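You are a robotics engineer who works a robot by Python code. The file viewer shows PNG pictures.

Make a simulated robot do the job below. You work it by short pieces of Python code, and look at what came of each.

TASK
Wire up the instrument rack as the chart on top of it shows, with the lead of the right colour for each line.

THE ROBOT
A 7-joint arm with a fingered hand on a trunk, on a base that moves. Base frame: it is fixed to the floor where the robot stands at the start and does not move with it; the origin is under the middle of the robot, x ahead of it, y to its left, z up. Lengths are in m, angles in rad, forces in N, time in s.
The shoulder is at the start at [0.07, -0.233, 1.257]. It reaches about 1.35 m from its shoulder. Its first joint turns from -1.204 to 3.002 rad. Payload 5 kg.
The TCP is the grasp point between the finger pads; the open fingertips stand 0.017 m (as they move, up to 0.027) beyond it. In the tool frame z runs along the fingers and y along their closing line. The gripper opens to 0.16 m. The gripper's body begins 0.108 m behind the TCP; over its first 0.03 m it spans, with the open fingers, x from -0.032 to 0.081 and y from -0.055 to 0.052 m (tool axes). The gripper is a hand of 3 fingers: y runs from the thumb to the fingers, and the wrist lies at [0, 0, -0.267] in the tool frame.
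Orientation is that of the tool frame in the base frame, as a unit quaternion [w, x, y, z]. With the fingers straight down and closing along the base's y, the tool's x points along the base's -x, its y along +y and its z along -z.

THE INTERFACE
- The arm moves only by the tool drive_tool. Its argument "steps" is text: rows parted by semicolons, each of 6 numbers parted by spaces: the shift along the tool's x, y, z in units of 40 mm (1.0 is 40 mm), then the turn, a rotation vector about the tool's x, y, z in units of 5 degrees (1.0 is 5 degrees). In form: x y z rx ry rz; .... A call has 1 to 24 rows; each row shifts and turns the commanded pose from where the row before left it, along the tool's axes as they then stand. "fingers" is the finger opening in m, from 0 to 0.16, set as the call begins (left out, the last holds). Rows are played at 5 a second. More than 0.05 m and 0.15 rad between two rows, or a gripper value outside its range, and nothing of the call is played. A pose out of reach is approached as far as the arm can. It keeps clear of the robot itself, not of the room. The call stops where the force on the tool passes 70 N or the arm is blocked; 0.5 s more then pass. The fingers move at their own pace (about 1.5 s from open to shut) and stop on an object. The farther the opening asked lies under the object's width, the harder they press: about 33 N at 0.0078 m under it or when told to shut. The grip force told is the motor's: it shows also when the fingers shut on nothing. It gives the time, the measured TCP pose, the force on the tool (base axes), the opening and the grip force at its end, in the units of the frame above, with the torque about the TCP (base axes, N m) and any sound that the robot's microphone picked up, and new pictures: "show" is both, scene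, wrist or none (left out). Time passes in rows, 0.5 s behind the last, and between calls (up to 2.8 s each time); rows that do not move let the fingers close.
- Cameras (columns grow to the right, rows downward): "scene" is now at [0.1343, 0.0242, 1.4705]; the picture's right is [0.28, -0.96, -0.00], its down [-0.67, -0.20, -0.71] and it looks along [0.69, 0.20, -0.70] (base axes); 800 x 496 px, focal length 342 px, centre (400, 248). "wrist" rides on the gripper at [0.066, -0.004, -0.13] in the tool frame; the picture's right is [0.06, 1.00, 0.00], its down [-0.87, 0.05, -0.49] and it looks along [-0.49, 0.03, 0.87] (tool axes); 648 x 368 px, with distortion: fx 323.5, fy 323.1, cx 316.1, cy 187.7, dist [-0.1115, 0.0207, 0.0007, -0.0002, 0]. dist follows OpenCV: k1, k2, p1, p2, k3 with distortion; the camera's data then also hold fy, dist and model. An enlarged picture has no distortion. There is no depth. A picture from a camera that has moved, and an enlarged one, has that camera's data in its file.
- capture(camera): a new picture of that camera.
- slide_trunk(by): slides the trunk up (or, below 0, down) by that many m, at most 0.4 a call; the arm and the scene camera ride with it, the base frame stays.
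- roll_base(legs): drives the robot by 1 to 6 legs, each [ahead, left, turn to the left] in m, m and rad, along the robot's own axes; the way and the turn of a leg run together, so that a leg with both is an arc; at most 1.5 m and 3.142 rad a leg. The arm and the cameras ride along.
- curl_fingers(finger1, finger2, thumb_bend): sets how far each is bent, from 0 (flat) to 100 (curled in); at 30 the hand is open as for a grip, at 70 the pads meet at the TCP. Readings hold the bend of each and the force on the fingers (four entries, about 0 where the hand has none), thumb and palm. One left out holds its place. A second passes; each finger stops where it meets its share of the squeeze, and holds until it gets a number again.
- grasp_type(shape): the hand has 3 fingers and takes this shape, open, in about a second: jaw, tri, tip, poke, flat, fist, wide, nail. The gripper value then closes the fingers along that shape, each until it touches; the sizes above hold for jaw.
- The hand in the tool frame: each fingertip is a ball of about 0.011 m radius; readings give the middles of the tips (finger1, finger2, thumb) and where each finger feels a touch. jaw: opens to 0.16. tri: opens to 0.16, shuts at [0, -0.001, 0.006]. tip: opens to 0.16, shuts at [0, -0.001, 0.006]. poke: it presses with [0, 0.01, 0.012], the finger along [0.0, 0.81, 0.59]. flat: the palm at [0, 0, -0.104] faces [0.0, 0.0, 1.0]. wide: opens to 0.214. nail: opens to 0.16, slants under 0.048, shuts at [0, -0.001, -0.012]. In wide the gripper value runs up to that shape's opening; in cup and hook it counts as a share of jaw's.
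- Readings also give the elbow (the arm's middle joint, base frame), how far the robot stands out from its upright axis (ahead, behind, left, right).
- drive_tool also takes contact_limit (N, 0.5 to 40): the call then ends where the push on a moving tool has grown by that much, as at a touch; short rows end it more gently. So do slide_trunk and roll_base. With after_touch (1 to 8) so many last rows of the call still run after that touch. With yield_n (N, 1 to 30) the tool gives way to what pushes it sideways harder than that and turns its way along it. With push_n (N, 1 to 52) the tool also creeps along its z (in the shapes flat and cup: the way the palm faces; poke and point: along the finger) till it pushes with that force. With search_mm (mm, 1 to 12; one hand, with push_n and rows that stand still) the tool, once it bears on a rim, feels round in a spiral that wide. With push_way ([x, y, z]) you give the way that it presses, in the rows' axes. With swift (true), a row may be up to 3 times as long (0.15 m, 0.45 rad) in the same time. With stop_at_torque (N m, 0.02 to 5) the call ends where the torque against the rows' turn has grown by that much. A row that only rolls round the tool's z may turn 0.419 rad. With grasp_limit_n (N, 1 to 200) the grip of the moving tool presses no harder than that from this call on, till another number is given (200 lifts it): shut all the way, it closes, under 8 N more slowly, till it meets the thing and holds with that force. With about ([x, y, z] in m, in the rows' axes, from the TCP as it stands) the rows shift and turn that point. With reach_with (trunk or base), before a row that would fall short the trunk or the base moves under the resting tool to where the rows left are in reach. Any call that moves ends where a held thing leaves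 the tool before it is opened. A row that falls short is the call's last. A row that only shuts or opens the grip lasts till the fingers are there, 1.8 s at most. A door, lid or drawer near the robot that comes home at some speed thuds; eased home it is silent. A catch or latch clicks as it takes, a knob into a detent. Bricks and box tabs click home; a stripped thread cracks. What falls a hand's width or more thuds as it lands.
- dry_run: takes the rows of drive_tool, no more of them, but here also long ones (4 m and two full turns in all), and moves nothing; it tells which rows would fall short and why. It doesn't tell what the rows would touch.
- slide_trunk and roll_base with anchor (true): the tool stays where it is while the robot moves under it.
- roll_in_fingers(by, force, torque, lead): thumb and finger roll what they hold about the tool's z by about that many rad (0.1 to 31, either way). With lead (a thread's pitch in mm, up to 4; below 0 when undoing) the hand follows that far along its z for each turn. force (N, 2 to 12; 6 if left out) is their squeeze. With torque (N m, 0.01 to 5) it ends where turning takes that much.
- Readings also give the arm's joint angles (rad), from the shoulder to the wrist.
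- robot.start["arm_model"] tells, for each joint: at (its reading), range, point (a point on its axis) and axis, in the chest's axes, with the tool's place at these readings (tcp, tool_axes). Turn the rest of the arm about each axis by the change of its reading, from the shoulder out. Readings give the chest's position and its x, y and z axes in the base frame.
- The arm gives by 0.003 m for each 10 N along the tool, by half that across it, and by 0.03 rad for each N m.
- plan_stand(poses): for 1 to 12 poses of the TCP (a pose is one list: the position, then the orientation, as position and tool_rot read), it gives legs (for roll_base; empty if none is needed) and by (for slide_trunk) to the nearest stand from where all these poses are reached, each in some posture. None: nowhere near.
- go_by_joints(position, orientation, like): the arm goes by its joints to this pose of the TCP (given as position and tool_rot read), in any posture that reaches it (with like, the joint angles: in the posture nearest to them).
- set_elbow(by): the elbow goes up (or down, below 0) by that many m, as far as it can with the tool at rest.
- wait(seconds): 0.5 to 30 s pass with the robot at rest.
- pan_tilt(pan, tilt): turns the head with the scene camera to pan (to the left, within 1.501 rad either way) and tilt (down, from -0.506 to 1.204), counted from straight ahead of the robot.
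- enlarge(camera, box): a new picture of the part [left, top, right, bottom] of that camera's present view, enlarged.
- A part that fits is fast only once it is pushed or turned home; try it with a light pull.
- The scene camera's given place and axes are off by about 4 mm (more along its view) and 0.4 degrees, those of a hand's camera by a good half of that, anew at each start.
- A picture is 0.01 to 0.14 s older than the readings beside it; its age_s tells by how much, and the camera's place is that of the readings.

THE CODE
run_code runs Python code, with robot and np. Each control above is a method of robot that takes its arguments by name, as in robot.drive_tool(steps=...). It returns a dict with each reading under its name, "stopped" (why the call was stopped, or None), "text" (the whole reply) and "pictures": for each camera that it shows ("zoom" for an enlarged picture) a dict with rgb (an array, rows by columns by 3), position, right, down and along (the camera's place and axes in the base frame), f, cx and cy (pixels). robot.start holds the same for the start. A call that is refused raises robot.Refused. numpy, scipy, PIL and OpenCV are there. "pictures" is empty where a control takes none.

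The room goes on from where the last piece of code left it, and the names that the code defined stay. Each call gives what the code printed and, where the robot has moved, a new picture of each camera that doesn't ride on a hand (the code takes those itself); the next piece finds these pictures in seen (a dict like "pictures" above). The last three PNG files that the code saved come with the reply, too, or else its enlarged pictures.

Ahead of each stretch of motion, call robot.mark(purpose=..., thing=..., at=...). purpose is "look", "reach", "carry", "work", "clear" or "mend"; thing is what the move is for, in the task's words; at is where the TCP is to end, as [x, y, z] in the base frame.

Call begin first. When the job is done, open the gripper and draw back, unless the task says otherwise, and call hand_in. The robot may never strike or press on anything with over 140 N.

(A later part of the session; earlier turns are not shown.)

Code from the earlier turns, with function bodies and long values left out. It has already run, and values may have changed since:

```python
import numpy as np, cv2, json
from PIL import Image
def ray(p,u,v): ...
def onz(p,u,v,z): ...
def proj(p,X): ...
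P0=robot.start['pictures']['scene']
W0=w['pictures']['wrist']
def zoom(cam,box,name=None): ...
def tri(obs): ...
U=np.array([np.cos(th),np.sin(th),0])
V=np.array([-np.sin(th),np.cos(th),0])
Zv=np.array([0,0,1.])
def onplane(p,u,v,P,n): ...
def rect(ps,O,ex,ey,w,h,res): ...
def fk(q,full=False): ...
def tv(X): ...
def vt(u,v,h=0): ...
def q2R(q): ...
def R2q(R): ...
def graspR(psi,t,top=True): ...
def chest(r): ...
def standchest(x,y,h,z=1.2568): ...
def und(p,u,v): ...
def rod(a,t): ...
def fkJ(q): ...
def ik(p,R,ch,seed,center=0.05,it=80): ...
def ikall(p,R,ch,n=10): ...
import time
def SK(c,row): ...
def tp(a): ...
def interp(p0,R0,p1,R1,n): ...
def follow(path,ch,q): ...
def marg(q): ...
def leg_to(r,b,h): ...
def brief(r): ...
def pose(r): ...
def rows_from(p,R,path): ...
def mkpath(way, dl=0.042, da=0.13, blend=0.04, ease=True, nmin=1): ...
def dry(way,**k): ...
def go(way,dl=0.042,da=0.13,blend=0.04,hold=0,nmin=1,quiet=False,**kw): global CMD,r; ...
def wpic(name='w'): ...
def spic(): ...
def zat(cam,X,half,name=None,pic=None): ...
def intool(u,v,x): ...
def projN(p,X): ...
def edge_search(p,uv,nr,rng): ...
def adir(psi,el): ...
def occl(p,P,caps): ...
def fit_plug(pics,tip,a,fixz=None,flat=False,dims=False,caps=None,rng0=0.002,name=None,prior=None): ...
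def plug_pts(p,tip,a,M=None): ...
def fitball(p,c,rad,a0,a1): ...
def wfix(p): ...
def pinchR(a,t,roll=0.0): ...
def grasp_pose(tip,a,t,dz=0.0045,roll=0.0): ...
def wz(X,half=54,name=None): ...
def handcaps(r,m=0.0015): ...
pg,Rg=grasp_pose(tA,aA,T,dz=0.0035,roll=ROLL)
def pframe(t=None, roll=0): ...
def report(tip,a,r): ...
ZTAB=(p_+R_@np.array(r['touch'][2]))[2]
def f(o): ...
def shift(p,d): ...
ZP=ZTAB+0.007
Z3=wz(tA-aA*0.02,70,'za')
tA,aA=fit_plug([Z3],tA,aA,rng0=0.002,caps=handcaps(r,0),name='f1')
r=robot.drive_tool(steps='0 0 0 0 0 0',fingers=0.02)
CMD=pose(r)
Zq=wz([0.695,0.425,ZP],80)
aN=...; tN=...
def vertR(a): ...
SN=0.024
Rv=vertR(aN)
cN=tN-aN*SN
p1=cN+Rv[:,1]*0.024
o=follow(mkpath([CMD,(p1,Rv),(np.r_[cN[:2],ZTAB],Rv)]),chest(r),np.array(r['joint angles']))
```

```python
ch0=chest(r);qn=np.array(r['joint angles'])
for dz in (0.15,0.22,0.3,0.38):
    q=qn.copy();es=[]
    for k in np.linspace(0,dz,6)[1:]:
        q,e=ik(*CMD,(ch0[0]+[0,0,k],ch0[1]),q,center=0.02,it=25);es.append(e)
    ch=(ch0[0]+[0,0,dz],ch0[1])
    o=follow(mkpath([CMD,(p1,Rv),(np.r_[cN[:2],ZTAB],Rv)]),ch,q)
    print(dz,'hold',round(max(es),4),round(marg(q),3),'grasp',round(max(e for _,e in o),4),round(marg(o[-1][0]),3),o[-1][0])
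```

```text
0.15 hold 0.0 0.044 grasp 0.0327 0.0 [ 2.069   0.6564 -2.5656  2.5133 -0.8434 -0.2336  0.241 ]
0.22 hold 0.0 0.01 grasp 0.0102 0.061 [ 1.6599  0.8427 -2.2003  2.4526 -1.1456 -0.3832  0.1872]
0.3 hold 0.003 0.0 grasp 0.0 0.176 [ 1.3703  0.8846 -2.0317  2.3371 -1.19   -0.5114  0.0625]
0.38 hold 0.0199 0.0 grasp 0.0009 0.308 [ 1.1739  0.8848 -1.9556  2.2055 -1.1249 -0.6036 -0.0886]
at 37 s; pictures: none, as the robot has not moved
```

```python
robot.mark(purpose='reach',thing='red lead',at=[float(cN[0]),float(cN[1]),ZTAB])
p1[2]=ZTAB+0.019+0.045
mid=interp(*CMD,p1,Rv,2)[0]
go([mid],fingers=0.066,quiet=True)
r=robot.slide_trunk(by=0.35,anchor=True);brief(r);CMD=pose(r)
d=dry([(p1,Rv),(np.r_[cN[:2],ZTAB],Rv)])
if 'every row' in d['text']:
    go([(p1,Rv)])
    w=wpic();Zq=wz(cN,90,'za')
```

```text
{'time': 44.7, 'stopped': None, 'position': [0.7022, 0.4307, 0.8117], 'tool_rot': [0.209, 0.748, -0.612, 0.153], 'contact_force': [-0.1, 0.0, 0.6], 'wrist_torque': [-0.07, -0.01, 0.06], 'width': 0.0658, 'finger_force': 0.1, 'fingertips': [[0.0147, 0.0438, 0.0018], [-0.0148, 0.0445, 0.0009], [-0.0002, -0.045, 0.0004]], 'finger forces': [0.0, 0.1, 0.1, 0.0, 0.0, 0.1], 'joint angles': [1.756, 0.152, -2.553, 2.215, -1.094, -0.049, 0.38], 'robot x, y, heading': [0.2161, 0.5492, 0.269], 'trunk travel left (down, up)': [-0.777, 0.163]}
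7 rows; dry: every row is in reach
fingertips at the last pose, as now bent (base frame): [[0.648, 0.409, 0.738], [0.647, 0.439, 0.738], [0.737, 0.425, 0.739]]
{'time': 46.3, 'stopped': None, 'position': [0.668, 0.4243, 0.8035], 'tool_rot': [0.001, 0.713, -0.701, -0.001], 'contact_force': [0.2, 0.4, 0.5], 'wrist_torque': [-0.03, 0.0, -0.04], 'width': 0.0658, 'finger_force': 0.0, 'fingertips': [[0.0147, 0.0438, 0.0018], [-0.0148, 0.0445, 0.0009], [-0.0002, -0.045, 0.0004]], 'finger forces': [0.0, 0.1, 0.1, 0.0, 0.0, 0.0], 'joint angles': [1.63, 0.737, -2.379, 2.417, -0.976, -0.513, 0.18], 'robot x, y, heading': [0.2162, 0.5492, 0.269], 'trunk travel left (down, up)': [-0.777, 0.163]}
EXTRA {"joints allow a turn about the tool's z of": [2.793, -3.142]}
err mm [-0.533   0.0704  0.0102] deg [-0.0012  0.1621  0.0922]
at 46 s; pictures: scene, w.png, za.png
```

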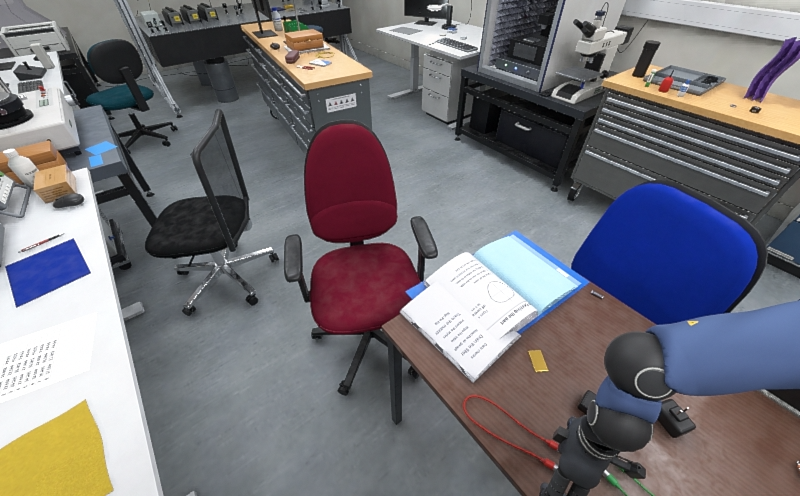

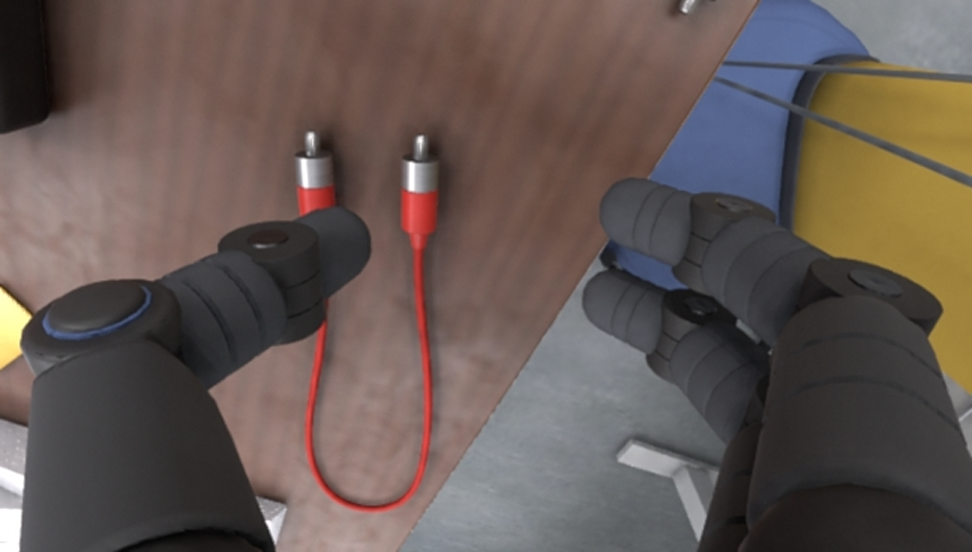

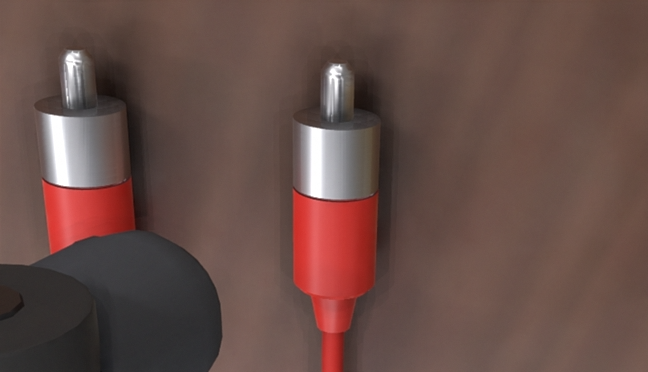

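```python
tN,aN=fit_plug([Zq],onz(Zq,338,62,ZP),aN,flat=True,fixz=ZP,rng0=0.002,caps=handcaps(r,0))
tP,aP=fit_plug([Zq],onz(Zq,77,49,ZP),aN,flat=True,fixz=ZP,rng0=0.002,caps=handcaps(r,0))
Rv=vertR(aN);cN=tN-aN*SN;yv=Rv[:,1];gap=(cN-(tP-aP*SN))@yv;print('gap',gap)
def atz(p,z): return np.array([p[0],p[1],z])
pa=atz(cN+yv*(0.045-gap/2),ZTAB+0.0165);pb=atz(cN+yv*0.0005,ZTAB+0.0165)
go([(pa+0.02*Zv,Rv),(pa,Rv),(pb,Rv)],dl=0.012,blend=0.004)
go([(atz(pb,ZTAB+0.006),Rv)],fingers=0.024,nmin=5,hold=1)
Zq=wz(cN,100,'za')
tN,aN=fit_plug([Zq],tN,aN,flat=True,fixz=ZP,rng0=0.002,caps=handcaps(r,0));report(tN,aN,r)
```

```text
plug tip [0.6921 0.4029 0.7465] psi -89.4 el -0.0 n 48 med res px 0.35 
plug tip [0.7331 0.4041 0.7465] psi -90.2 el 0.0 n 43 med res px 0.78 
gap 0.04129691576703284
{'time': 48.0, 'stopped': None, 'position': [0.6918, 0.425, 0.7575], 'tool_rot': [0.002, 0.713, -0.701, -0.001], 'contact_force': [0.7, -0.3, -0.1], 'wrist_torque': [-0.02, -0.01, -0.03], 'width': 0.0658, 'finger_force': 0.1, 'fingertips': [[0.0147, 0.0438, 0.0018], [-0.0148, 0.0445, 0.0009], [-0.0002, -0.045, 0.0004]], 'finger forces': [0.1, 0.0, 0.0, 0.0, 0.0, 0.1], 'joint angles': [1.424, 0.824, -2.18, 2.304, -1.065, -0.536, 0.047], 'robot x, y, heading': [0.2161, 0.5492, 0.269], 'trunk travel left (down, up)': [-0.777, 0.163]}
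EXTRA {"joints allow a turn about the tool's z of": [2.967, -2.967]}
err mm [ 0.4513 -1.9235  1.5102] deg [-0.0823  0.2427  0.3573]
{'time': 49.9, 'stopped': None, 'position': [0.6907, 0.426, 0.7454], 'tool_rot': [0.002, 0.713, -0.701, -0.001], 'contact_force': [-0.8, -0.3, -0.6], 'wrist_torque': [0.02, 0.0, 0.03], 'width': 0.0242, 'finger_force': 0.0, 'fingertips': [[0.015, 0.021, -0.0127], [-0.0146, 0.0212, -0.013], [-0.0001, -0.023, -0.0139]], 'finger forces': [0.0, 0.1, 0.0, 0.1, 0.1, 0.1], 'joint angles': [1.405, 0.824, -2.182, 2.286, -1.049, -0.548, 0.028], 'robot x, y, heading': [0.2162, 0.5492, 0.269], 'trunk travel left (down, up)': [-0.777, 0.163]}
EXTRA {"joints allow a turn about the tool's z of": [2.967, -2.967]}
err mm [-0.6487 -0.9235 -0.0898] deg [-0.0823  0.2427  0.3573]
plug tip [0.6937 0.4035 0.7465] psi -89.4 el -0.0 n 48 med res px 0.66 
f1 s 7.4 right 23.6 up 11.7 | f2 s 37.0 right 24.0 up 12.0 | th s 22.8 right -20.3 up 12.7 |
at 50 s; pictures: scene, za.png
```

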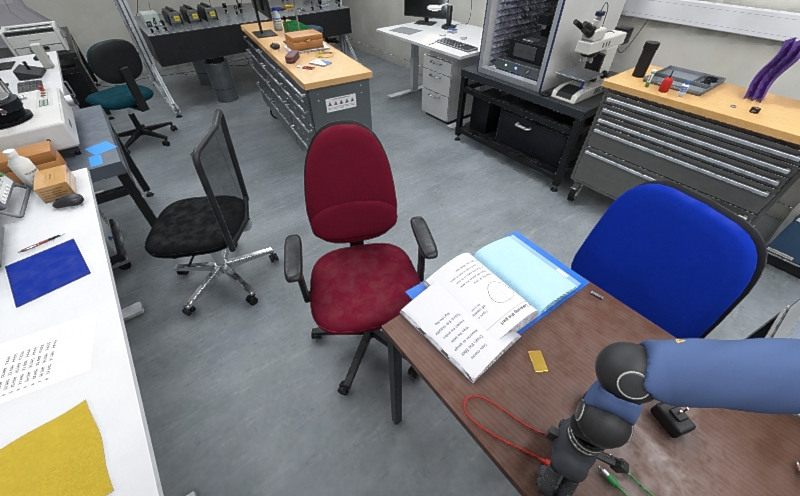

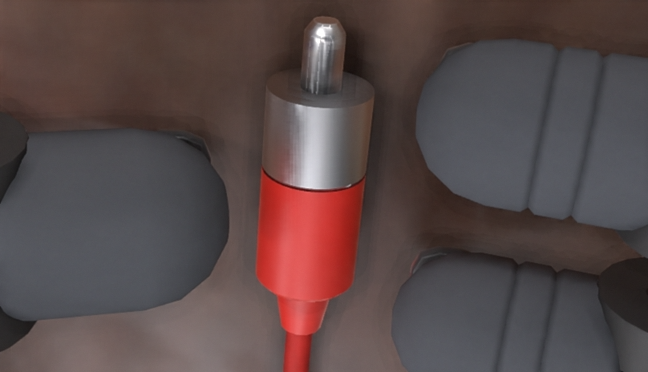

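```python
go([(CMD[0]-aN*0.0013-yv*0.0018-0.005*Zv,Rv)],nmin=2,quiet=True)
r=robot.drive_tool(steps='; '.join(['0 0 0 0 0 0']*5),push_n=3);brief(r);report(tN,aN,r)
r=robot.drive_tool(steps='; '.join(['0 0 0 0 0 0']*4),push_n=3,fingers=0.0,grasp_limit_n=5);brief(r);report(tN,aN,r)
CMD=(pose(r)[0],Rv)
Zq=wz(cN,100,'za')
robot.mark(purpose='carry',thing='red lead',at=list(map(float,vt(0.6,0.0,0.0))))
go([(CMD[0]+0.024*Zv,Rv)],dl=0.008)
Zq=wz(cN+0.024*Zv,100,'zb')
```

```text
{'time': 52.4, 'stopped': None, 'position': [0.6945, 0.4272, 0.7376], 'tool_rot': [0.002, 0.713, -0.701, -0.001], 'contact_force': [-0.6, 1.5, 3.3], 'wrist_torque': [-0.02, -0.04, 0.02], 'width': 0.0238, 'finger_force': 0.0, 'fingertips': [[0.0151, 0.0219, -0.0128], [-0.0151, 0.023, -0.0121], [-0.0003, -0.0244, -0.0142]], 'finger forces': [2.0, 0.4, 0.0, 0.0, 1.4, 0.0], 'joint angles': [1.391, 0.819, -2.18, 2.269, -1.038, -0.55, 0.016], 'robot x, y, heading': [0.2161, 0.5492, 0.269], 'trunk travel left (down, up)': [-0.777, 0.163]}
EXTRA {'mean force': [-0.2, -0.42, 1.87], 'touch': [[0.0157, 0.018, -0.0024], [-0.0153, 0.0188, -0.002], [0.0001, -0.0236, -0.0023]], "joints allow a turn about the tool's z of": [2.967, -2.967]}
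f1 s 8.5 right 20.7 up 4.0 | f2 s 38.7 right 22.0 up 3.3 | th s 24.2 right -25.5 up 5.2 | 
{'time': 53.7, 'stopped': None, 'position': [0.6944, 0.4271, 0.7373], 'tool_rot': [0.002, 0.713, -0.701, -0.001], 'contact_force': [0.1, 0.0, 3.6], 'wrist_torque': [-0.01, 0.01, 0.01], 'width': 0.011, 'finger_force': 4.6, 'fingertips': [[0.0147, 0.0151, -0.0121], [-0.0146, 0.0147, -0.0114], [-0.0006, -0.0181, -0.0144]], 'finger forces': [1.8, 1.9, 0.0, 0.0, 3.3, 0.1], 'joint angles': [1.391, 0.819, -2.18, 2.269, -1.038, -0.552, 0.014], 'robot x, y, heading': [0.2161, 0.5492, 0.269], 'trunk travel left (down, up)': [-0.777, 0.163]}
EXTRA {'mean force': [-0.24, 0.1, 3.58], 'touch': [[0.0149, 0.009, -0.0069], [-0.0137, 0.0098, -0.0059], [0.0, -0.0108, -0.0073]], "joints allow a turn about the tool's z of": [2.967, -2.967]}
f1 s 8.8 right 14.0 up 3.0 | f2 s 38.1 right 13.8 up 2.3 | th s 24.4 right -19.1 up 5.1 | 
{'time': 55.2, 'stopped': None, 'position': [0.694, 0.4275, 0.761], 'tool_rot': [0.001, 0.713, -0.701, -0.002], 'contact_force': [0.2, 0.2, -0.6], 'wrist_torque': [0.01, 0.02, -0.02], 'width': 0.0098, 'finger_force': 5.3, 'fingertips': [[0.0147, 0.0151, -0.0121], [-0.0146, 0.0147, -0.0114], [-0.0006, -0.0181, -0.0144]], 'finger forces': [1.4, 1.3, 0.0, 0.1, 2.9, 0.1], 'joint angles': [1.424, 0.827, -2.166, 2.306, -1.077, -0.529, 0.052], 'robot x, y, heading': [0.2162, 0.5492, 0.269], 'trunk travel left (down, up)': [-0.776, 0.164]}
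EXTRA {'touch': [[0.0144, 0.0045, -0.0087], [-0.0121, 0.0058, -0.0095], [-0.0003, -0.0076, -0.0099]], "joints allow a turn about the tool's z of": [2.967, -2.967]}
err mm [-0.4  0.4 -0.3] deg [0.0797 0.2435 0.3573]
at 55 s; pictures: scene, za.png, zb.png
```

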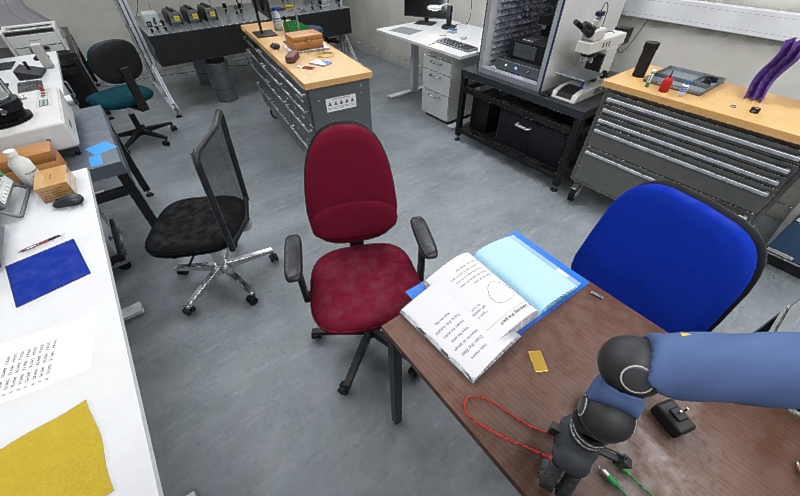

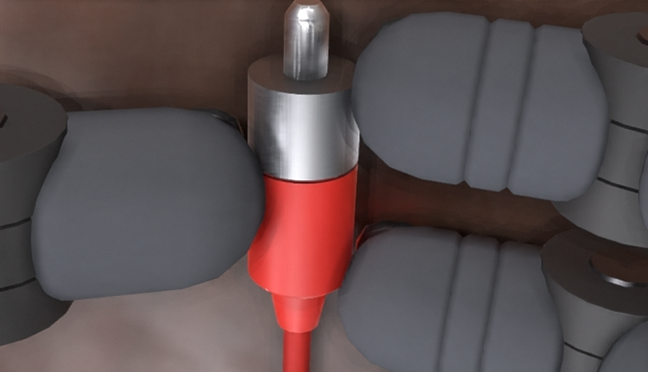

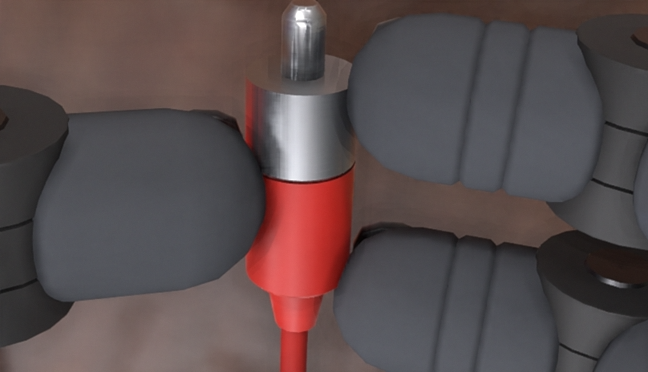

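```python
def inhand(name=None,guess=None,half=75):
    p,R=pose(r);t0,a0=guess
    Z=wz(p+R@(t0-a0*0.02),half)
    t,a=fit_plug([Z],p+R@t0,R@a0,caps=handcaps(r,0),rng0=0.0025,name=name)
    t,a=R.T@(t-p),R.T@a;print('in hand',t*1000,a);return t,a
G=inhand('f1',(np.array([0.024,-0.001,-0.008]),np.array([1,0,0.])))
def grooveR(a,t,roll=0.0):
    a=np.array(a,float);a/=np.linalg.norm(a);up=Zv-(Zv@a)*a;up/=np.linalg.norm(up);up=rod(a,roll)@up
    z=a*np.sin(t)-up*np.cos(t);x=a*np.cos(t)+up*np.sin(t);return np.column_stack([x,np.cross(z,x),z])
D=np.radians
def hangR(out,al,cam_out=True):
    z=-Zv*np.cos(al)-out*np.sin(al);x=out*np.cos(al)-Zv*np.sin(al)
    if not cam_out:x=-x
    return np.column_stack([x,np.cross(z,x),z])
tasks={'s00':(SK(0,0)-0.02*V,grooveR(V,D(70))),'s30':(SK(3,0)-0.02*V,grooveR(V,D(70))),'s12':(SK(1,2)-0.02*V,grooveR(V,D(70))),'s32':(SK(3,2)-0.02*V,grooveR(V,D(70))),
'yel':(vt(0.065,0.45,0),vertR(V)),'grn':(vt(0.2,0.49,0),vertR(V)),'wht':(vt(0.11,0.29,0),vertR(-U)),'blu':(vt(0.55,0.095,0),vertR(U)),
'rg55v':(vt(0.55,0,0),vertR(U)),'rg55':(vt(0.55,0,0.005),grooveR(U,D(70),D(18))),'rg90':(vt(0.9,0,0.005),grooveR(U,D(70),D(18))),
'hang':(vt(0.8,-0.02,-0.28),hangR(-V,D(25))),'hi':(vt(0.3,0.25,.52),grooveR(V,D(50)))}
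t0=time.time();print(list(tasks))
for (u,v,h,z) in [(0.25,-0.55,120,1.39),(0.25,-0.55,90,1.39),(0.1,-0.5,90,1.39),(0.1,-0.5,70,1.39),(0.0,-0.45,60,1.39),(0.0,-0.45,80,1.39),(-0.1,-0.4,60,1.39),(-0.1,-0.4,80,1.39),(0.1,-0.45,100,1.5),(0.1,-0.45,70,1.5),(0.2,-0.45,60,1.5),(0.0,-0.42,100,1.39)]:
    b=vt(u,v);ch=standchest(b[0],b[1],tp(h),z);o=[]
    for k,(p,R) in tasks.items():
        s=ikall(p,R,ch,6);o.append(round(float(s[0][0]),2) if s else None)
    print((u,v,h,z),o)
print(time.time()-t0)
```

```text
plug tip [0.6963 0.4029 0.7693] psi -86.6 el 3.2 n 26 med res px 0.39 
in hand [24.59   -1.864  -8.2938] [ 0.9974 -0.0428 -0.0573]
['s00', 's30', 's12', 's32', 'yel', 'grn', 'wht', 'blu', 'rg55v', 'rg55', 'rg90', 'hang', 'hi']
(0.25, -0.55, 120, 1.39) [0.36, 0.55, 0.38, 0.44, 0.38, 0.4, 0.18, 0.48, 0.31, None, 0.23, 0.92, 0.0]
(0.25, -0.55, 90, 1.39) [0.58, 0.56, 0.44, 0.46, None, 0.1, 0.17, 0.33, 0.31, None, 0.24, 0.98, 0.01]
(0.1, -0.5, 90, 1.39) [0.55, 0.49, 0.49, 0.43, 0.35, 0.39, 0.19, 0.35, 0.37, 0.06, 0.42, 0.96, None]
(0.1, -0.5, 70, 1.39) [0.68, 0.74, 0.49, 0.47, None, None, 0.16, 0.33, 0.32, 0.05, 0.34, 0.96, 0.06]
(0.0, -0.45, 60, 1.39) [0.73, 0.87, 0.52, 0.67, None, None, 0.18, 0.33, 0.33, 0.15, 0.49, 0.95, 0.04]
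(0.0, -0.45, 80, 1.39) [0.56, 0.59, 0.45, 0.46, 0.35, 0.4, 0.21, 0.35, 0.37, 0.16, 0.52, 0.97, None]
(-0.1, -0.4, 60, 1.39) [0.71, 0.48, 0.52, 0.72, 0.03, 0.12, 0.21, 0.34, 0.34, 0.26, 0.55, 0.83, None]
(-0.1, -0.4, 80, 1.39) [0.5, 0.7, 0.43, 0.39, 0.4, 0.42, 0.23, 0.38, 0.43, 0.26, 0.62, 0.96, None]
(0.1, -0.45, 100, 1.5) [0.5, 0.52, 0.55, 0.45, 0.46, 0.49, 0.26, 0.62, 0.52, 0.08, 0.35, 0.96, None]
(0.1, -0.45, 70, 1.5) [0.76, 0.84, 0.55, 0.55, None, None, 0.19, 0.4, 0.41, 0.09, 0.46, 0.97, 0.21]
(0.2, -0.45, 60, 1.5) [0.91, 0.89, 0.67, 0.66, None, None, None, 0.36, 0.35, 0.0, 0.27, 0.98, 0.24]
(0.0, -0.42, 100, 1.39) [0.59, 0.46, 0.42, 0.39, 0.38, 0.4, 0.22, 0.54, 0.41, 0.14, 0.41, 0.92, None]
34.63824009895325
at 55 s; pictures: f1.png
```

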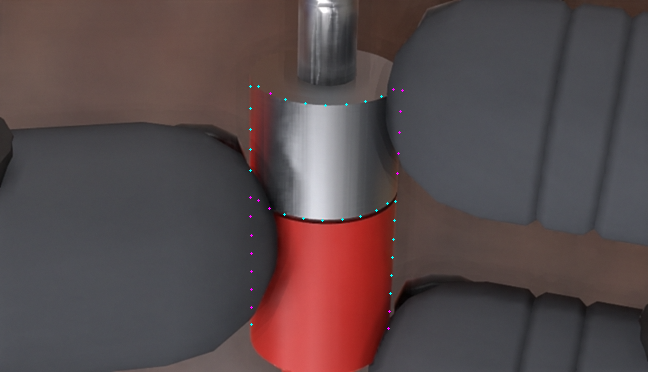

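```python
def wcam(p,q):
    R=q2R(q);return dict(position=np.array(p)+R@[0.066,-0.004,-0.13],right=R@[0.0625,0.998,0.004],down=R@[-0.869,0.056,-0.491],along=R@[-0.491,0.027,0.871],f=323.5,fy=323.1,cx=316.1,cy=187.7,dist=W0['dist'])
c=wcam([0.7349,0.4384,0.8118],[0.421,0.734,-0.46,0.269])
for uv in [(828,150),(852,192),(815,250),(745,10),(800,55),(900,440)]:
    X=onz(c,*und(c,uv[0]/1.5,uv[1]/1.5),0);print(uv,X,tv(X))
for uv in [(800,496),(600,496),(700,330)]:
    X=onz(P0,*uv,0);print(uv,tv(X))
ch0=chest(r);qn=np.array(r['joint angles'])
for dz in (0.0,0.15):
  for t in (0,30,60):
    for yaw in (0,40,80):
        Rh=rod(Zv,D(yaw))@grooveR(aN,D(t));ph=vt(0.22,0.52,0.52)
        o=follow(mkpath([(CMD[0]+dz*Zv,CMD[1]),(ph,Rh)]),(ch0[0]+dz*Zv,ch0[1]),qn)
        print(dz,t,yaw,round(max(e for _,e in o),4),round(marg(o[-1][0]),2),o[-1][0])
```

```text
(828, 150) [-1.2442 -1.958   0.    ] [-0.8744 -2.3346 -0.745 ]
(852, 192) [-1.3846 -1.7158  0.    ] [-1.0913 -2.1576 -0.745 ]
(815, 250) [-0.9055 -1.0193  0.    ] [-0.8893 -1.3367 -0.745 ]
(745, 10) [-0.7131 -2.9915  0.    ] [-0.0122 -3.1136 -0.745 ]
(800, 55) [-1.2442 -2.9903  0.    ] [-0.5095 -3.3002 -0.745 ]
(900, 440) [-1.2929 -0.3066  0.    ] [-1.5037 -0.807  -0.745 ]
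(800, 496) [ 0.7632 -0.9704 -0.745 ]
(600, 496) [ 0.338  -0.4067 -0.745 ]
(700, 330) [ 1.3413 -0.62   -0.745 ]
0.0 0 0 0.0027 0.0 [ 2.6293  1.0641 -2.2181  2.3866 -1.4661  0.5418 -0.1268]
0.0 0 40 0.0027 0.0 [ 2.6292  1.064  -2.218   2.3865 -1.4661  0.5418 -0.8249]
0.0 0 80 0.0027 0.0 [ 2.629   1.064  -2.2178  2.3865 -1.4661  0.5418 -1.5229]
0.0 30 0 0.0 0.01 [ 2.6173  0.5475 -2.4181  2.375  -1.4546  0.5583  0.0031]
0.0 30 40 0.0298 0.0 [ 2.8122  0.4974 -2.5656  2.5133 -1.1975  0.3162 -0.5181]
0.0 30 80 0.0694 0.0 [ 2.9156  0.8418 -2.5656  2.5133 -1.1964  0.207  -1.3593]
0.0 60 0 0.0141 0.0 [ 2.5049  0.0697 -2.5656  2.351  -1.4661  0.6185  0.0985]
0.0 60 40 0.0574 0.0 [ 2.5934 -0.0126 -2.5656  2.5133 -1.3377  0.2228 -0.1129]
0.0 60 80 0.1599 0.0 [ 2.7784  0.5375 -2.5656  2.5133 -1.2212 -0.1314 -1.0546]
0.15 0 0 0.0 0.01 [ 2.1776  1.1589 -2.0439  2.4442 -1.4558  0.2163 -0.0741]
0.15 0 40 0.0 0.01 [ 2.1775  1.1588 -2.0439  2.4441 -1.4558  0.2163 -0.7723]
0.15 0 80 0.0 0.01 [ 2.1776  1.1587 -2.044   2.4441 -1.4556  0.2163 -1.4703]
0.15 30 0 0.0 0.06 [ 2.2983  0.5711 -2.4073  2.4043 -1.4106  0.2792  0.1979]
0.15 30 40 0.0332 0.0 [ 2.421   0.4833 -2.5656  2.5133 -1.2133 -0.002  -0.3309]
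0.15 30 80 0.0787 0.0 [ 2.4962  0.8739 -2.5656  2.5133 -1.1587 -0.1771 -1.3006]
0.15 60 0 0.0122 0.0 [ 2.1806  0.0992 -2.5656  2.3006 -1.4661  0.4447  0.3187]
0.15 60 40 0.0421 0.0 [ 2.1705 -0.0542 -2.5656  2.5133 -1.4661  0.0247  0.2424]
0.15 60 80 0.1549 0.0 [ 2.1789  0.3254 -2.5656  2.5133 -1.4661 -0.5689 -0.4823]
at 55 s; pictures: none, as the robot has not moved
```

```python
robot.mark(purpose='carry',thing='red lead',at=list(map(float,vt(0.58,0.005,0.0))))
r=robot.slide_trunk(by=0.15);brief(r);CMD=(pose(r)[0],Rv)
G2=inhand('f1',G)
r=robot.pan_tilt(pan=-0.75,tilt=0.85);brief(r)
G3=inhand(None,G)
w=wpic()
```

```text
{'time': 57.6, 'stopped': None, 'position': [0.6918, 0.4277, 0.9104], 'tool_rot': [0.002, 0.713, -0.701, -0.001], 'contact_force': [-0.1, 0.0, 0.5], 'wrist_torque': [-0.01, 0.01, 0.0], 'width': 0.0097, 'finger_force': 5.4, 'fingertips': [[0.0147, 0.0151, -0.0121], [-0.0146, 0.0147, -0.0114], [-0.0006, -0.0181, -0.0144]], 'finger forces': [1.5, 1.3, 0.1, 0.1, 2.6, 0.0], 'joint angles': [1.426, 0.824, -2.169, 2.307, -1.077, -0.531, 0.056], 'robot x, y, heading': [0.2161, 0.5492, 0.269], 'trunk travel left (down, up)': [-0.926, 0.014]}
EXTRA {'touch': [[0.015, 0.0053, -0.0095], [-0.0126, 0.0065, -0.0105], [0.0014, -0.0077, -0.0099]]}
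plug tip [0.6953 0.4075 0.9125] psi -85.1 el -1.0 n 34 med res px 0.92 
in hand [20.2828 -3.1926 -2.1065] [ 0.9975 -0.0681  0.0187]
{'time': 59.6, 'stopped': None, 'position': [0.6916, 0.4279, 0.9109], 'tool_rot': [0.002, 0.713, -0.701, -0.001], 'contact_force': [-0.1, 0.2, -0.4], 'wrist_torque': [-0.04, -0.01, 0.0], 'width': 0.0097, 'finger_force': 5.2, 'fingertips': [[0.0147, 0.0151, -0.0121], [-0.0146, 0.0147, -0.0114], [-0.0006, -0.0181, -0.0144]], 'finger forces': [1.4, 1.2, 0.0, 0.0, 2.8, 0.1], 'joint angles': [1.426, 0.824, -2.169, 2.307, -1.077, -0.531, 0.058], 'robot x, y, heading': [0.2162, 0.5492, 0.269], 'trunk travel left (down, up)': [-0.926, 0.014]}
EXTRA {'touch': [[0.0148, 0.0054, -0.0094], [-0.0132, 0.0063, -0.0097], [0.0006, -0.0086, -0.0094]]}
plug tip [0.6954 0.407  0.9137] psi -85.2 el -0.4 n 34 med res px 0.97 
in hand [20.9466 -3.4575 -2.8056] [ 0.9977 -0.0667  0.0082]
at 60 s; pictures: scene, f1.png, w.png
```

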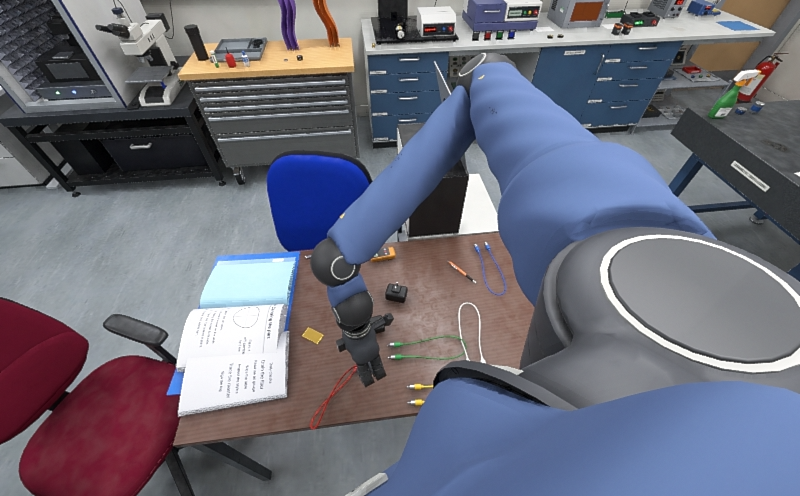

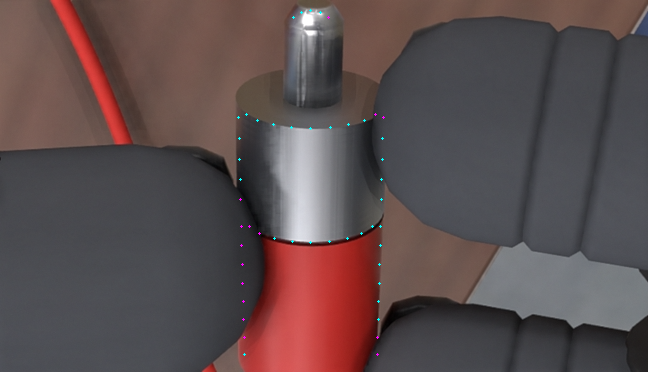

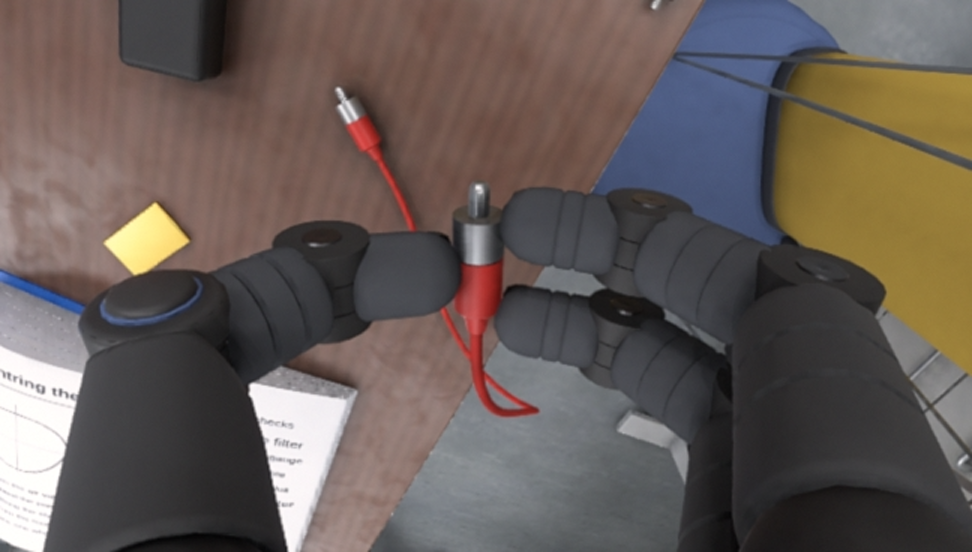

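```python
ZT=ZTAB;O=np.array([0.3989,-0.0832,ZTAB])
Rh=grooveR(aN,D(15));ph=vt(0.17,0.60,0.34);ph2=vt(0.25,0.54,0.52)
d=dry([(ph,Rh),(ph2,Rh)])
if 'every row' in d['text']:
    go([(ph,Rh),(ph2,Rh)],dl=0.032)
    w=wpic()
```

```text
11 rows; dry: every row is in reach
fingertips at the last pose, as now bent (base frame): [[0.812, 0.323, 1.276], [0.81, 0.352, 1.268], [0.843, 0.339, 1.274]]
{'time': 62.6, 'stopped': 'stopped in row 13: the held thing left the tool; the commanded pose is now the measured one', 'position': [0.8141, 0.3609, 1.2113], 'tool_rot': [0.091, 0.705, -0.697, 0.089], 'contact_force': [0.8, 0.6, -0.8], 'wrist_torque': [-0.04, 0.04, -0.01], 'width': 0.0, 'finger_force': 3.0, 'fingertips': [[0.0153, 0.0083, -0.0112], [-0.0143, 0.0085, -0.011], [-0.0007, -0.0107, -0.0126]], 'finger forces': [0.1, 0.1, 0.0, 0.0, 0.0, 0.1], 'joint angles': [2.171, 0.782, -2.292, 2.365, -1.351, 0.138, 0.106], 'robot x, y, heading': [0.2161, 0.5491, 0.269], 'trunk travel left (down, up)': [-0.926, 0.014]}
EXTRA {"joints allow a turn about the tool's z of": [2.793, -2.967], 'heard': 'thud', 'stopped in row 13': 'the held thing left the tool; the commanded pose is now the measured one'}
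err mm [ -9.5374  27.3289 -48.1898] deg [0.3661 0.2472 0.0443]
at 63 s; pictures: scene, w.png
```

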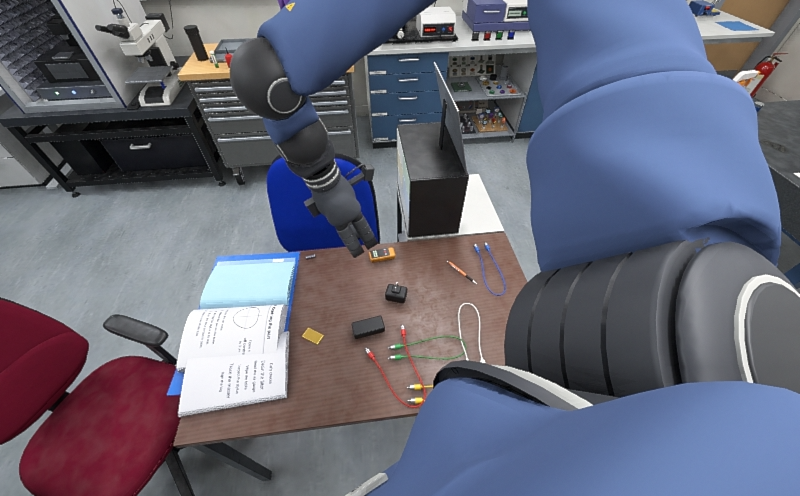

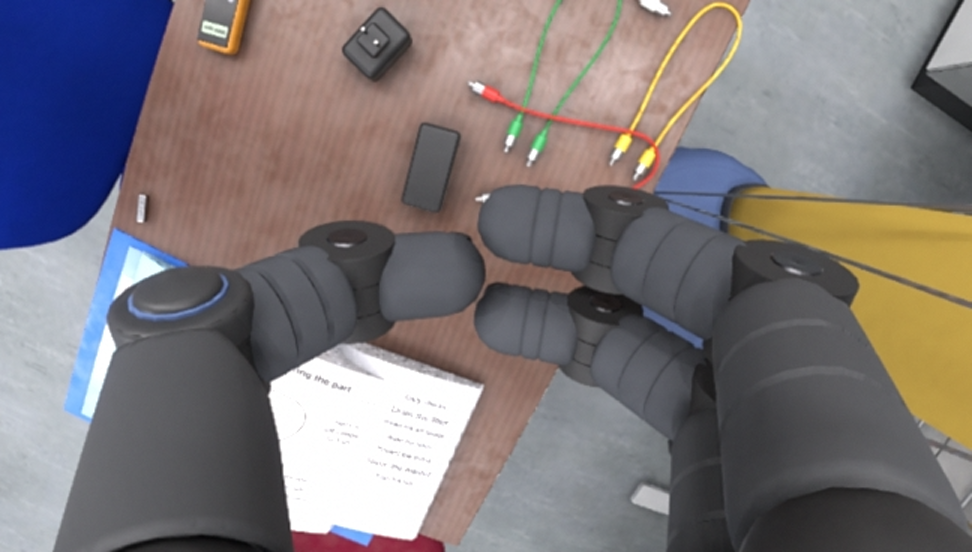

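```python
S=spic();Zs=zoom('scene',[330,300,470,420],'za')
Wn=wfix(robot.capture(camera='wrist')['pictures']['wrist']);Zw=wfix(zoom('wrist',[240,0,520,160],'zb'))
def topview(ps,u0=-0.05,v1=0.9,w=1.15,h=0.95,res=0.001,z=0.004,name='top'):
    im=np.ascontiguousarray(rect(ps,vt(u0,v1,z),U,-V,w,h,res))
    for k in np.arange(np.ceil(u0*10),(u0+w)*10):
        x=int((k/10-u0)/res);cv2.line(im,(x,0),(x,im.shape[0]),(0,255,255),1);cv2.putText(im,'%.1f'%(k/10),(x+2,im.shape[0]-4),0,0.4,(0,255,255))
    for k in np.arange(np.ceil((v1-h)*10),v1*10):
        y=int((v1-k/10)/res);cv2.line(im,(0,y),(im.shape[1],y),(0,255,255),1);cv2.putText(im,'%.1f'%(k/10),(2,y-2),0,0.4,(0,255,255))
    Image.fromarray(im).save(name+'.png')
topview([S,Zs],-0.05,0.8,0.75,0.7)
```

```text
at 63 s; pictures: za.png, zb.png, top.png
```

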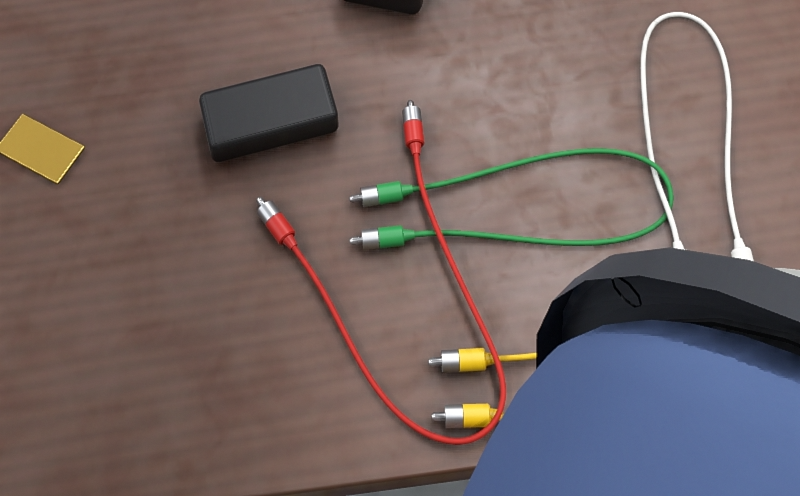

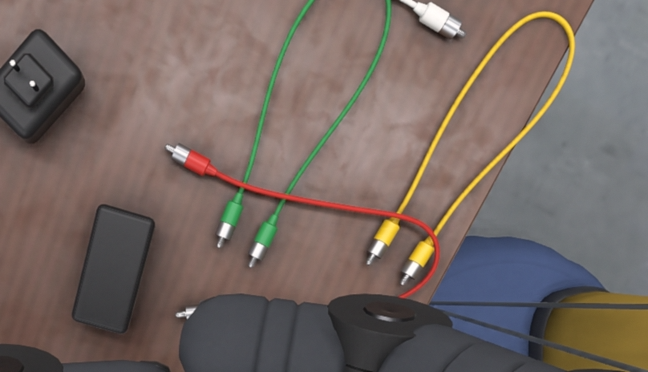

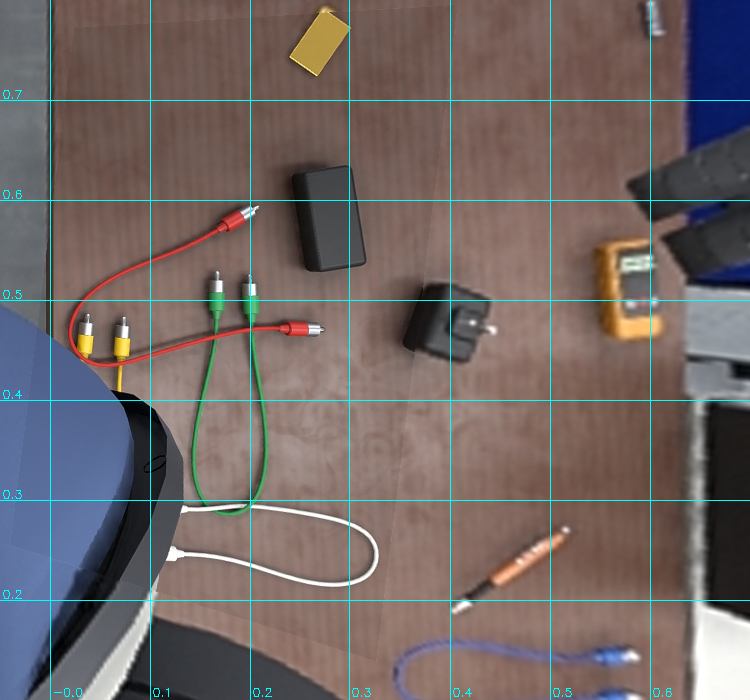

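```python
CMD=pose(r)
def SK(c,row): return vt(0.688+0.09*c,0.186,0.028+0.09*row)
tasks={'s00':(SK(0,0)-0.02*V,grooveR(V,D(70))),'s30':(SK(3,0)-0.02*V,grooveR(V,D(70))),'s12':(SK(1,2)-0.12*V,grooveR(V,D(70))),'s32':(SK(3,2)-0.02*V,grooveR(V,D(70))),
'yel':(vt(0.035,0.455,0),vertR(V)),'red':(vt(0.25,0.47,0),vertR(U)),'wht':(vt(0.11,0.29,0),vertR(-U)),'blu':(vt(0.55,0.095,0),vertR(U)),
'e15':(vt(0.15,-0.05,-0.02),hangR(-V,D(35))),'e30':(vt(0.3,-0.05,-0.02),hangR(-V,D(35))),'e30v':(vt(0.3,-0.05,-0.02),hangR(-V,D(0))),'e50':(vt(0.5,-0.05,-0.02),hangR(-V,D(35))),
'hang':(vt(0.8,-0.02,-0.28),hangR(-V,D(25))),'hi':(vt(0.45,-0.05,.35),grooveR(V,D(70)))}
t0=time.time();print(list(tasks))
for (u,v,h,z) in [(0.25,-0.55,110,1.53),(0.15,-0.52,105,1.53),(0.1,-0.5,95,1.53),(0.05,-0.5,90,1.53),(0.15,-0.6,105,1.45),(0.3,-0.6,120,1.45),(0.1,-0.55,100,1.45)]:
    b=vt(u,v);ch=standchest(b[0],b[1],tp(h),z);o=[]
    for k,(p,R) in tasks.items():
        s=ikall(p,R,ch,6);o.append(round(float(s[0][0]),2) if s else None)
        if (u,h)==(0.15,105) and z>1.5 and s:print('   ',k,s[0][1],tv(s[0][2]))
    print((u,v,h,z),o)
print(time.time()-t0)
```

```text
['s00', 's30', 's12', 's32', 'yel', 'red', 'wht', 'blu', 'e15', 'e30', 'e30v', 'e50', 'hang', 'hi']
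(0.25, -0.55, 110, 1.53) [0.45, 0.62, 0.38, 0.53, None, 0.32, 0.4, 0.61, 0.49, 0.54, 0.42, 0.49, 0.97, None]
    s00 [-0.3298  0.0875  0.7804  1.5697 -0.5382 -0.053   1.738 ] [ 0.4713 -0.5246  0.2548]
    s30 [-0.18    0.414   1.0966  1.0184 -0.8972  0.078   1.5934] [ 0.625  -0.3982  0.2951]
    s12 [-0.4468  0.0909  1.094   1.8935 -0.8533 -0.1564  2.012 ] [ 0.4979 -0.5897  0.2813]
    s32 [-0.2534  0.3954  1.1847  1.4419 -0.9795 -0.1223  1.9162] [ 0.6276 -0.4391  0.2984]
    yel [ 0.7426 -0.082  -0.062   0.6232  0.0947 -1.3717  1.8408] [ 0.2067 -0.015   0.4057]
    red [ 1.1681  0.3444 -1.8428  0.56   -1.0329  0.1221 -1.0069] [0.3811 0.1219 0.5714]
    wht [ 0.3667 -0.0271  0.0609  1.2429 -0.8717 -1.6332  1.0854] [ 0.2847 -0.1693  0.2813]
    blu [ 0.8609  1.2195 -1.674   1.7305 -0.8256 -0.3362 -0.9168] [ 0.8115 -0.0974  0.6396]
    e15 [ 0.8601  0.5243 -2.0499  1.9506 -0.8327 -1.4727  1.4507] [0.5065 0.0277 0.451 ]
    e30 [-0.1582  0.7959 -1.0899  2.024   0.8724 -1.0116 -0.87  ] [ 0.7361 -0.3436  0.3765]
    e30v [ 0.7711  0.9117 -1.6786  1.9639 -0.9858 -0.7058  1.1217] [ 0.6987 -0.0374  0.5211]
    e50 [ 0.2065  1.2142 -1.6447  2.0026  0.6968 -0.837  -0.2396] [ 0.8428 -0.2192  0.5641]
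    hang [ 0.1462  1.0203 -1.5983  1.0236  0.2956 -0.1173  0.2509] [ 0.7899 -0.2312  0.4686]
(0.15, -0.52, 105, 1.53) [0.49, 0.57, 0.49, 0.49, 0.32, 0.43, 0.37, 0.64, 0.52, 0.49, 0.48, 0.51, 0.97, None]
(0.1, -0.5, 95, 1.53) [0.54, 0.62, 0.57, 0.6, 0.24, 0.37, 0.33, 0.57, 0.56, 0.49, 0.45, 0.53, 0.91, None]
(0.05, -0.5, 90, 1.53) [0.55, 0.73, 0.51, 0.56, 0.22, 0.3, 0.32, 0.55, 0.55, 0.5, 0.46, 0.58, 0.77, 0.0]
(0.15, -0.6, 105, 1.45) [0.51, 0.55, 0.56, 0.46, 0.2, 0.29, 0.29, 0.49, 0.45, 0.38, 0.37, 0.4, 0.97, None]
(0.3, -0.6, 120, 1.45) [0.4, 0.58, 0.35, 0.51, 0.26, 0.39, 0.28, 0.55, 0.39, 0.37, 0.36, 0.33, 0.95, None]
(0.1, -0.55, 100, 1.45) [0.53, 0.53, 0.52, 0.45, 0.3, 0.36, 0.25, 0.49, 0.41, 0.35, 0.37, 0.4, 0.97, None]
22.302023887634277
at 63 s; pictures: none, as the robot has not moved
```

```python
for uv in [(914,88),(972,125),(948,0)]:
    X=onz(Wn,*und(Wn,uv[0]/1.5,uv[1]/1.5),0);print(uv,tv(X))
for uv in [(762,218),(690,215)]:
    print('blue leg',tv(onz(S,*uv,0)))
st={'robot x, y, heading':r['robot x, y, heading']};legs=[]
for (u,v,h) in [(-0.43,0.05,50),(-0.28,-0.39,80),(0.15,-0.52,105)]:
    b=vt(u,v);legs.append(leg_to(st,b,tp(h)));st={'robot x, y, heading':[b[0],b[1],tp(h)]}
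print(legs)
```

```text
(914, 88) [-0.8518 -0.2217 -0.7395]
(972, 125) [-1.0986 -0.2321 -0.7395]
(948, 0) [-0.8103 -0.4768 -0.7395]
blue leg [ 1.2048 -2.3081 -0.7395]
blue leg [ 1.2991 -1.8064 -0.7395]
[[-0.3523645123577882, -0.3249975485017007, 0.24238147083433859], [-0.3392446723131315, -0.3256049125118625, 0.5235987755982991], [-0.14981825024839981, -0.427301833843082, 0.43633231299858277]]
at 63 s; pictures: none, as the robot has not moved
```

```python
st={'robot x, y, heading':r['robot x, y, heading']};legs=[]
for (u,v,h) in [(-0.41,0.03,52),(-0.26,-0.38,80),(0.15,-0.52,105)]:
    b=vt(u,v);legs.append(leg_to(st,b,tp(h)));st={'robot x, y, heading':[b[0],b[1],tp(h)]}
robot.mark(purpose='mend',thing='red lead',at=list(map(float,vt(0.25,0.47,0.0))))
r=robot.roll_base(legs=legs);brief(r);CMD=pose(r);print(tv(r['robot x, y, heading'][:2]+[0]),tv(CMD[0]),tv(r['elbow']))
w=wpic()
```

```text
{'time': 71.0, 'stopped': None, 'position': [0.7295, -0.1518, 1.2103], 'tool_rot': [0.025, 0.976, -0.179, 0.124], 'contact_force': [-0.2, -0.3, 0.7], 'wrist_torque': [0.0, 0.03, 0.05], 'width': 0.0, 'finger_force': 5.1, 'fingertips': [[0.0148, 0.005, -0.0127], [-0.015, 0.005, -0.0122], [0.0, -0.0094, -0.0137]], 'finger forces': [0.1, 0.1, 0.0, 0.0, 0.0, 0.0], 'joint angles': [2.169, 0.78, -2.288, 2.368, -1.351, 0.138, 0.113], 'robot x, y, heading': [0.3369, -0.6302, 1.459], 'trunk travel left (down, up)': [-0.927, 0.013]}
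[ 0.1354 -0.5336 -0.7395] [0.3335 0.0527 0.4708] [0.6167 0.0323 1.0114]
at 71 s; pictures: scene, w.png
```

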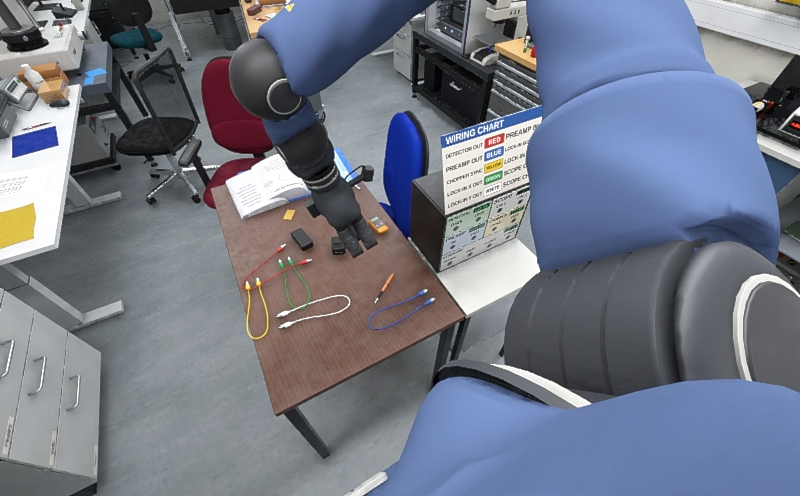

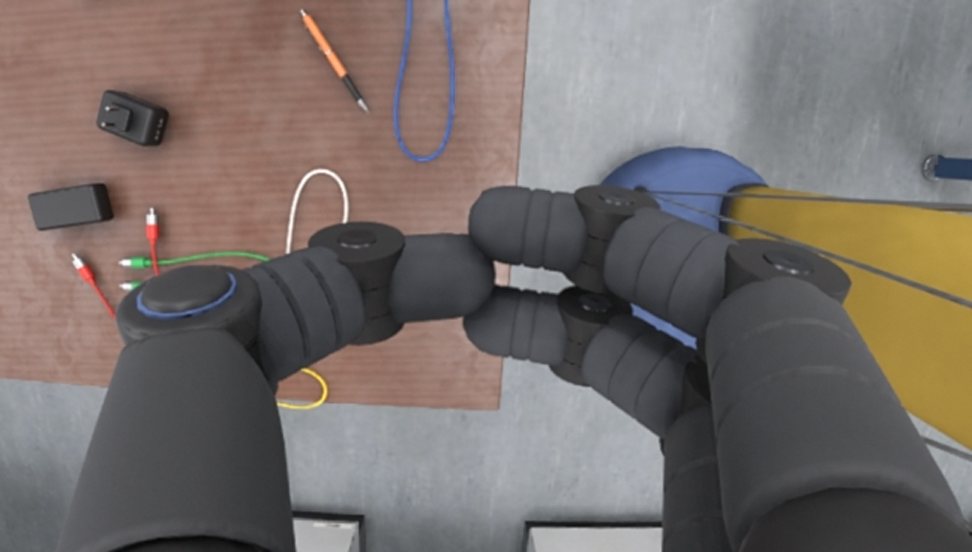

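```python
S=spic();Zc=zoom('scene',[420,100,560,190],'za');Zr=zoom('scene',[420,185,553,275],'zb')
Wn=wfix(robot.capture(camera='wrist')['pictures']['wrist'])
for uv in [(499,408),(529,3),(520,150),(3,378),(330,404)]:
    print(uv,tv(onz(Wn,*und(Wn,uv[0]/1.5,uv[1]/1.5),ZT)))
Zk=zoom('scene',[250,290,490,430],'zc')
for uv in [(274,414),(465,316),(439,272)]: print(uv,tv(onz(S,*uv,ZT)))
```

```text
(499, 408) [ 0.0162 -0.0068  0.    ]
(529, 3) [ 0.5396 -0.0049  0.    ]
(520, 150) [ 0.3689 -0.007   0.    ]
(3, 378) [0.0106 0.7404 0.    ]
(330, 404) [0.0093 0.2318 0.    ]
(274, 414) [-0.0058 -0.0056  0.    ]
(465, 316) [ 0.6317 -0.0086  0.    ]
(439, 272) [0.6554 0.1864 0.    ]
at 71 s; pictures: za.png, zb.png, zc.png
```

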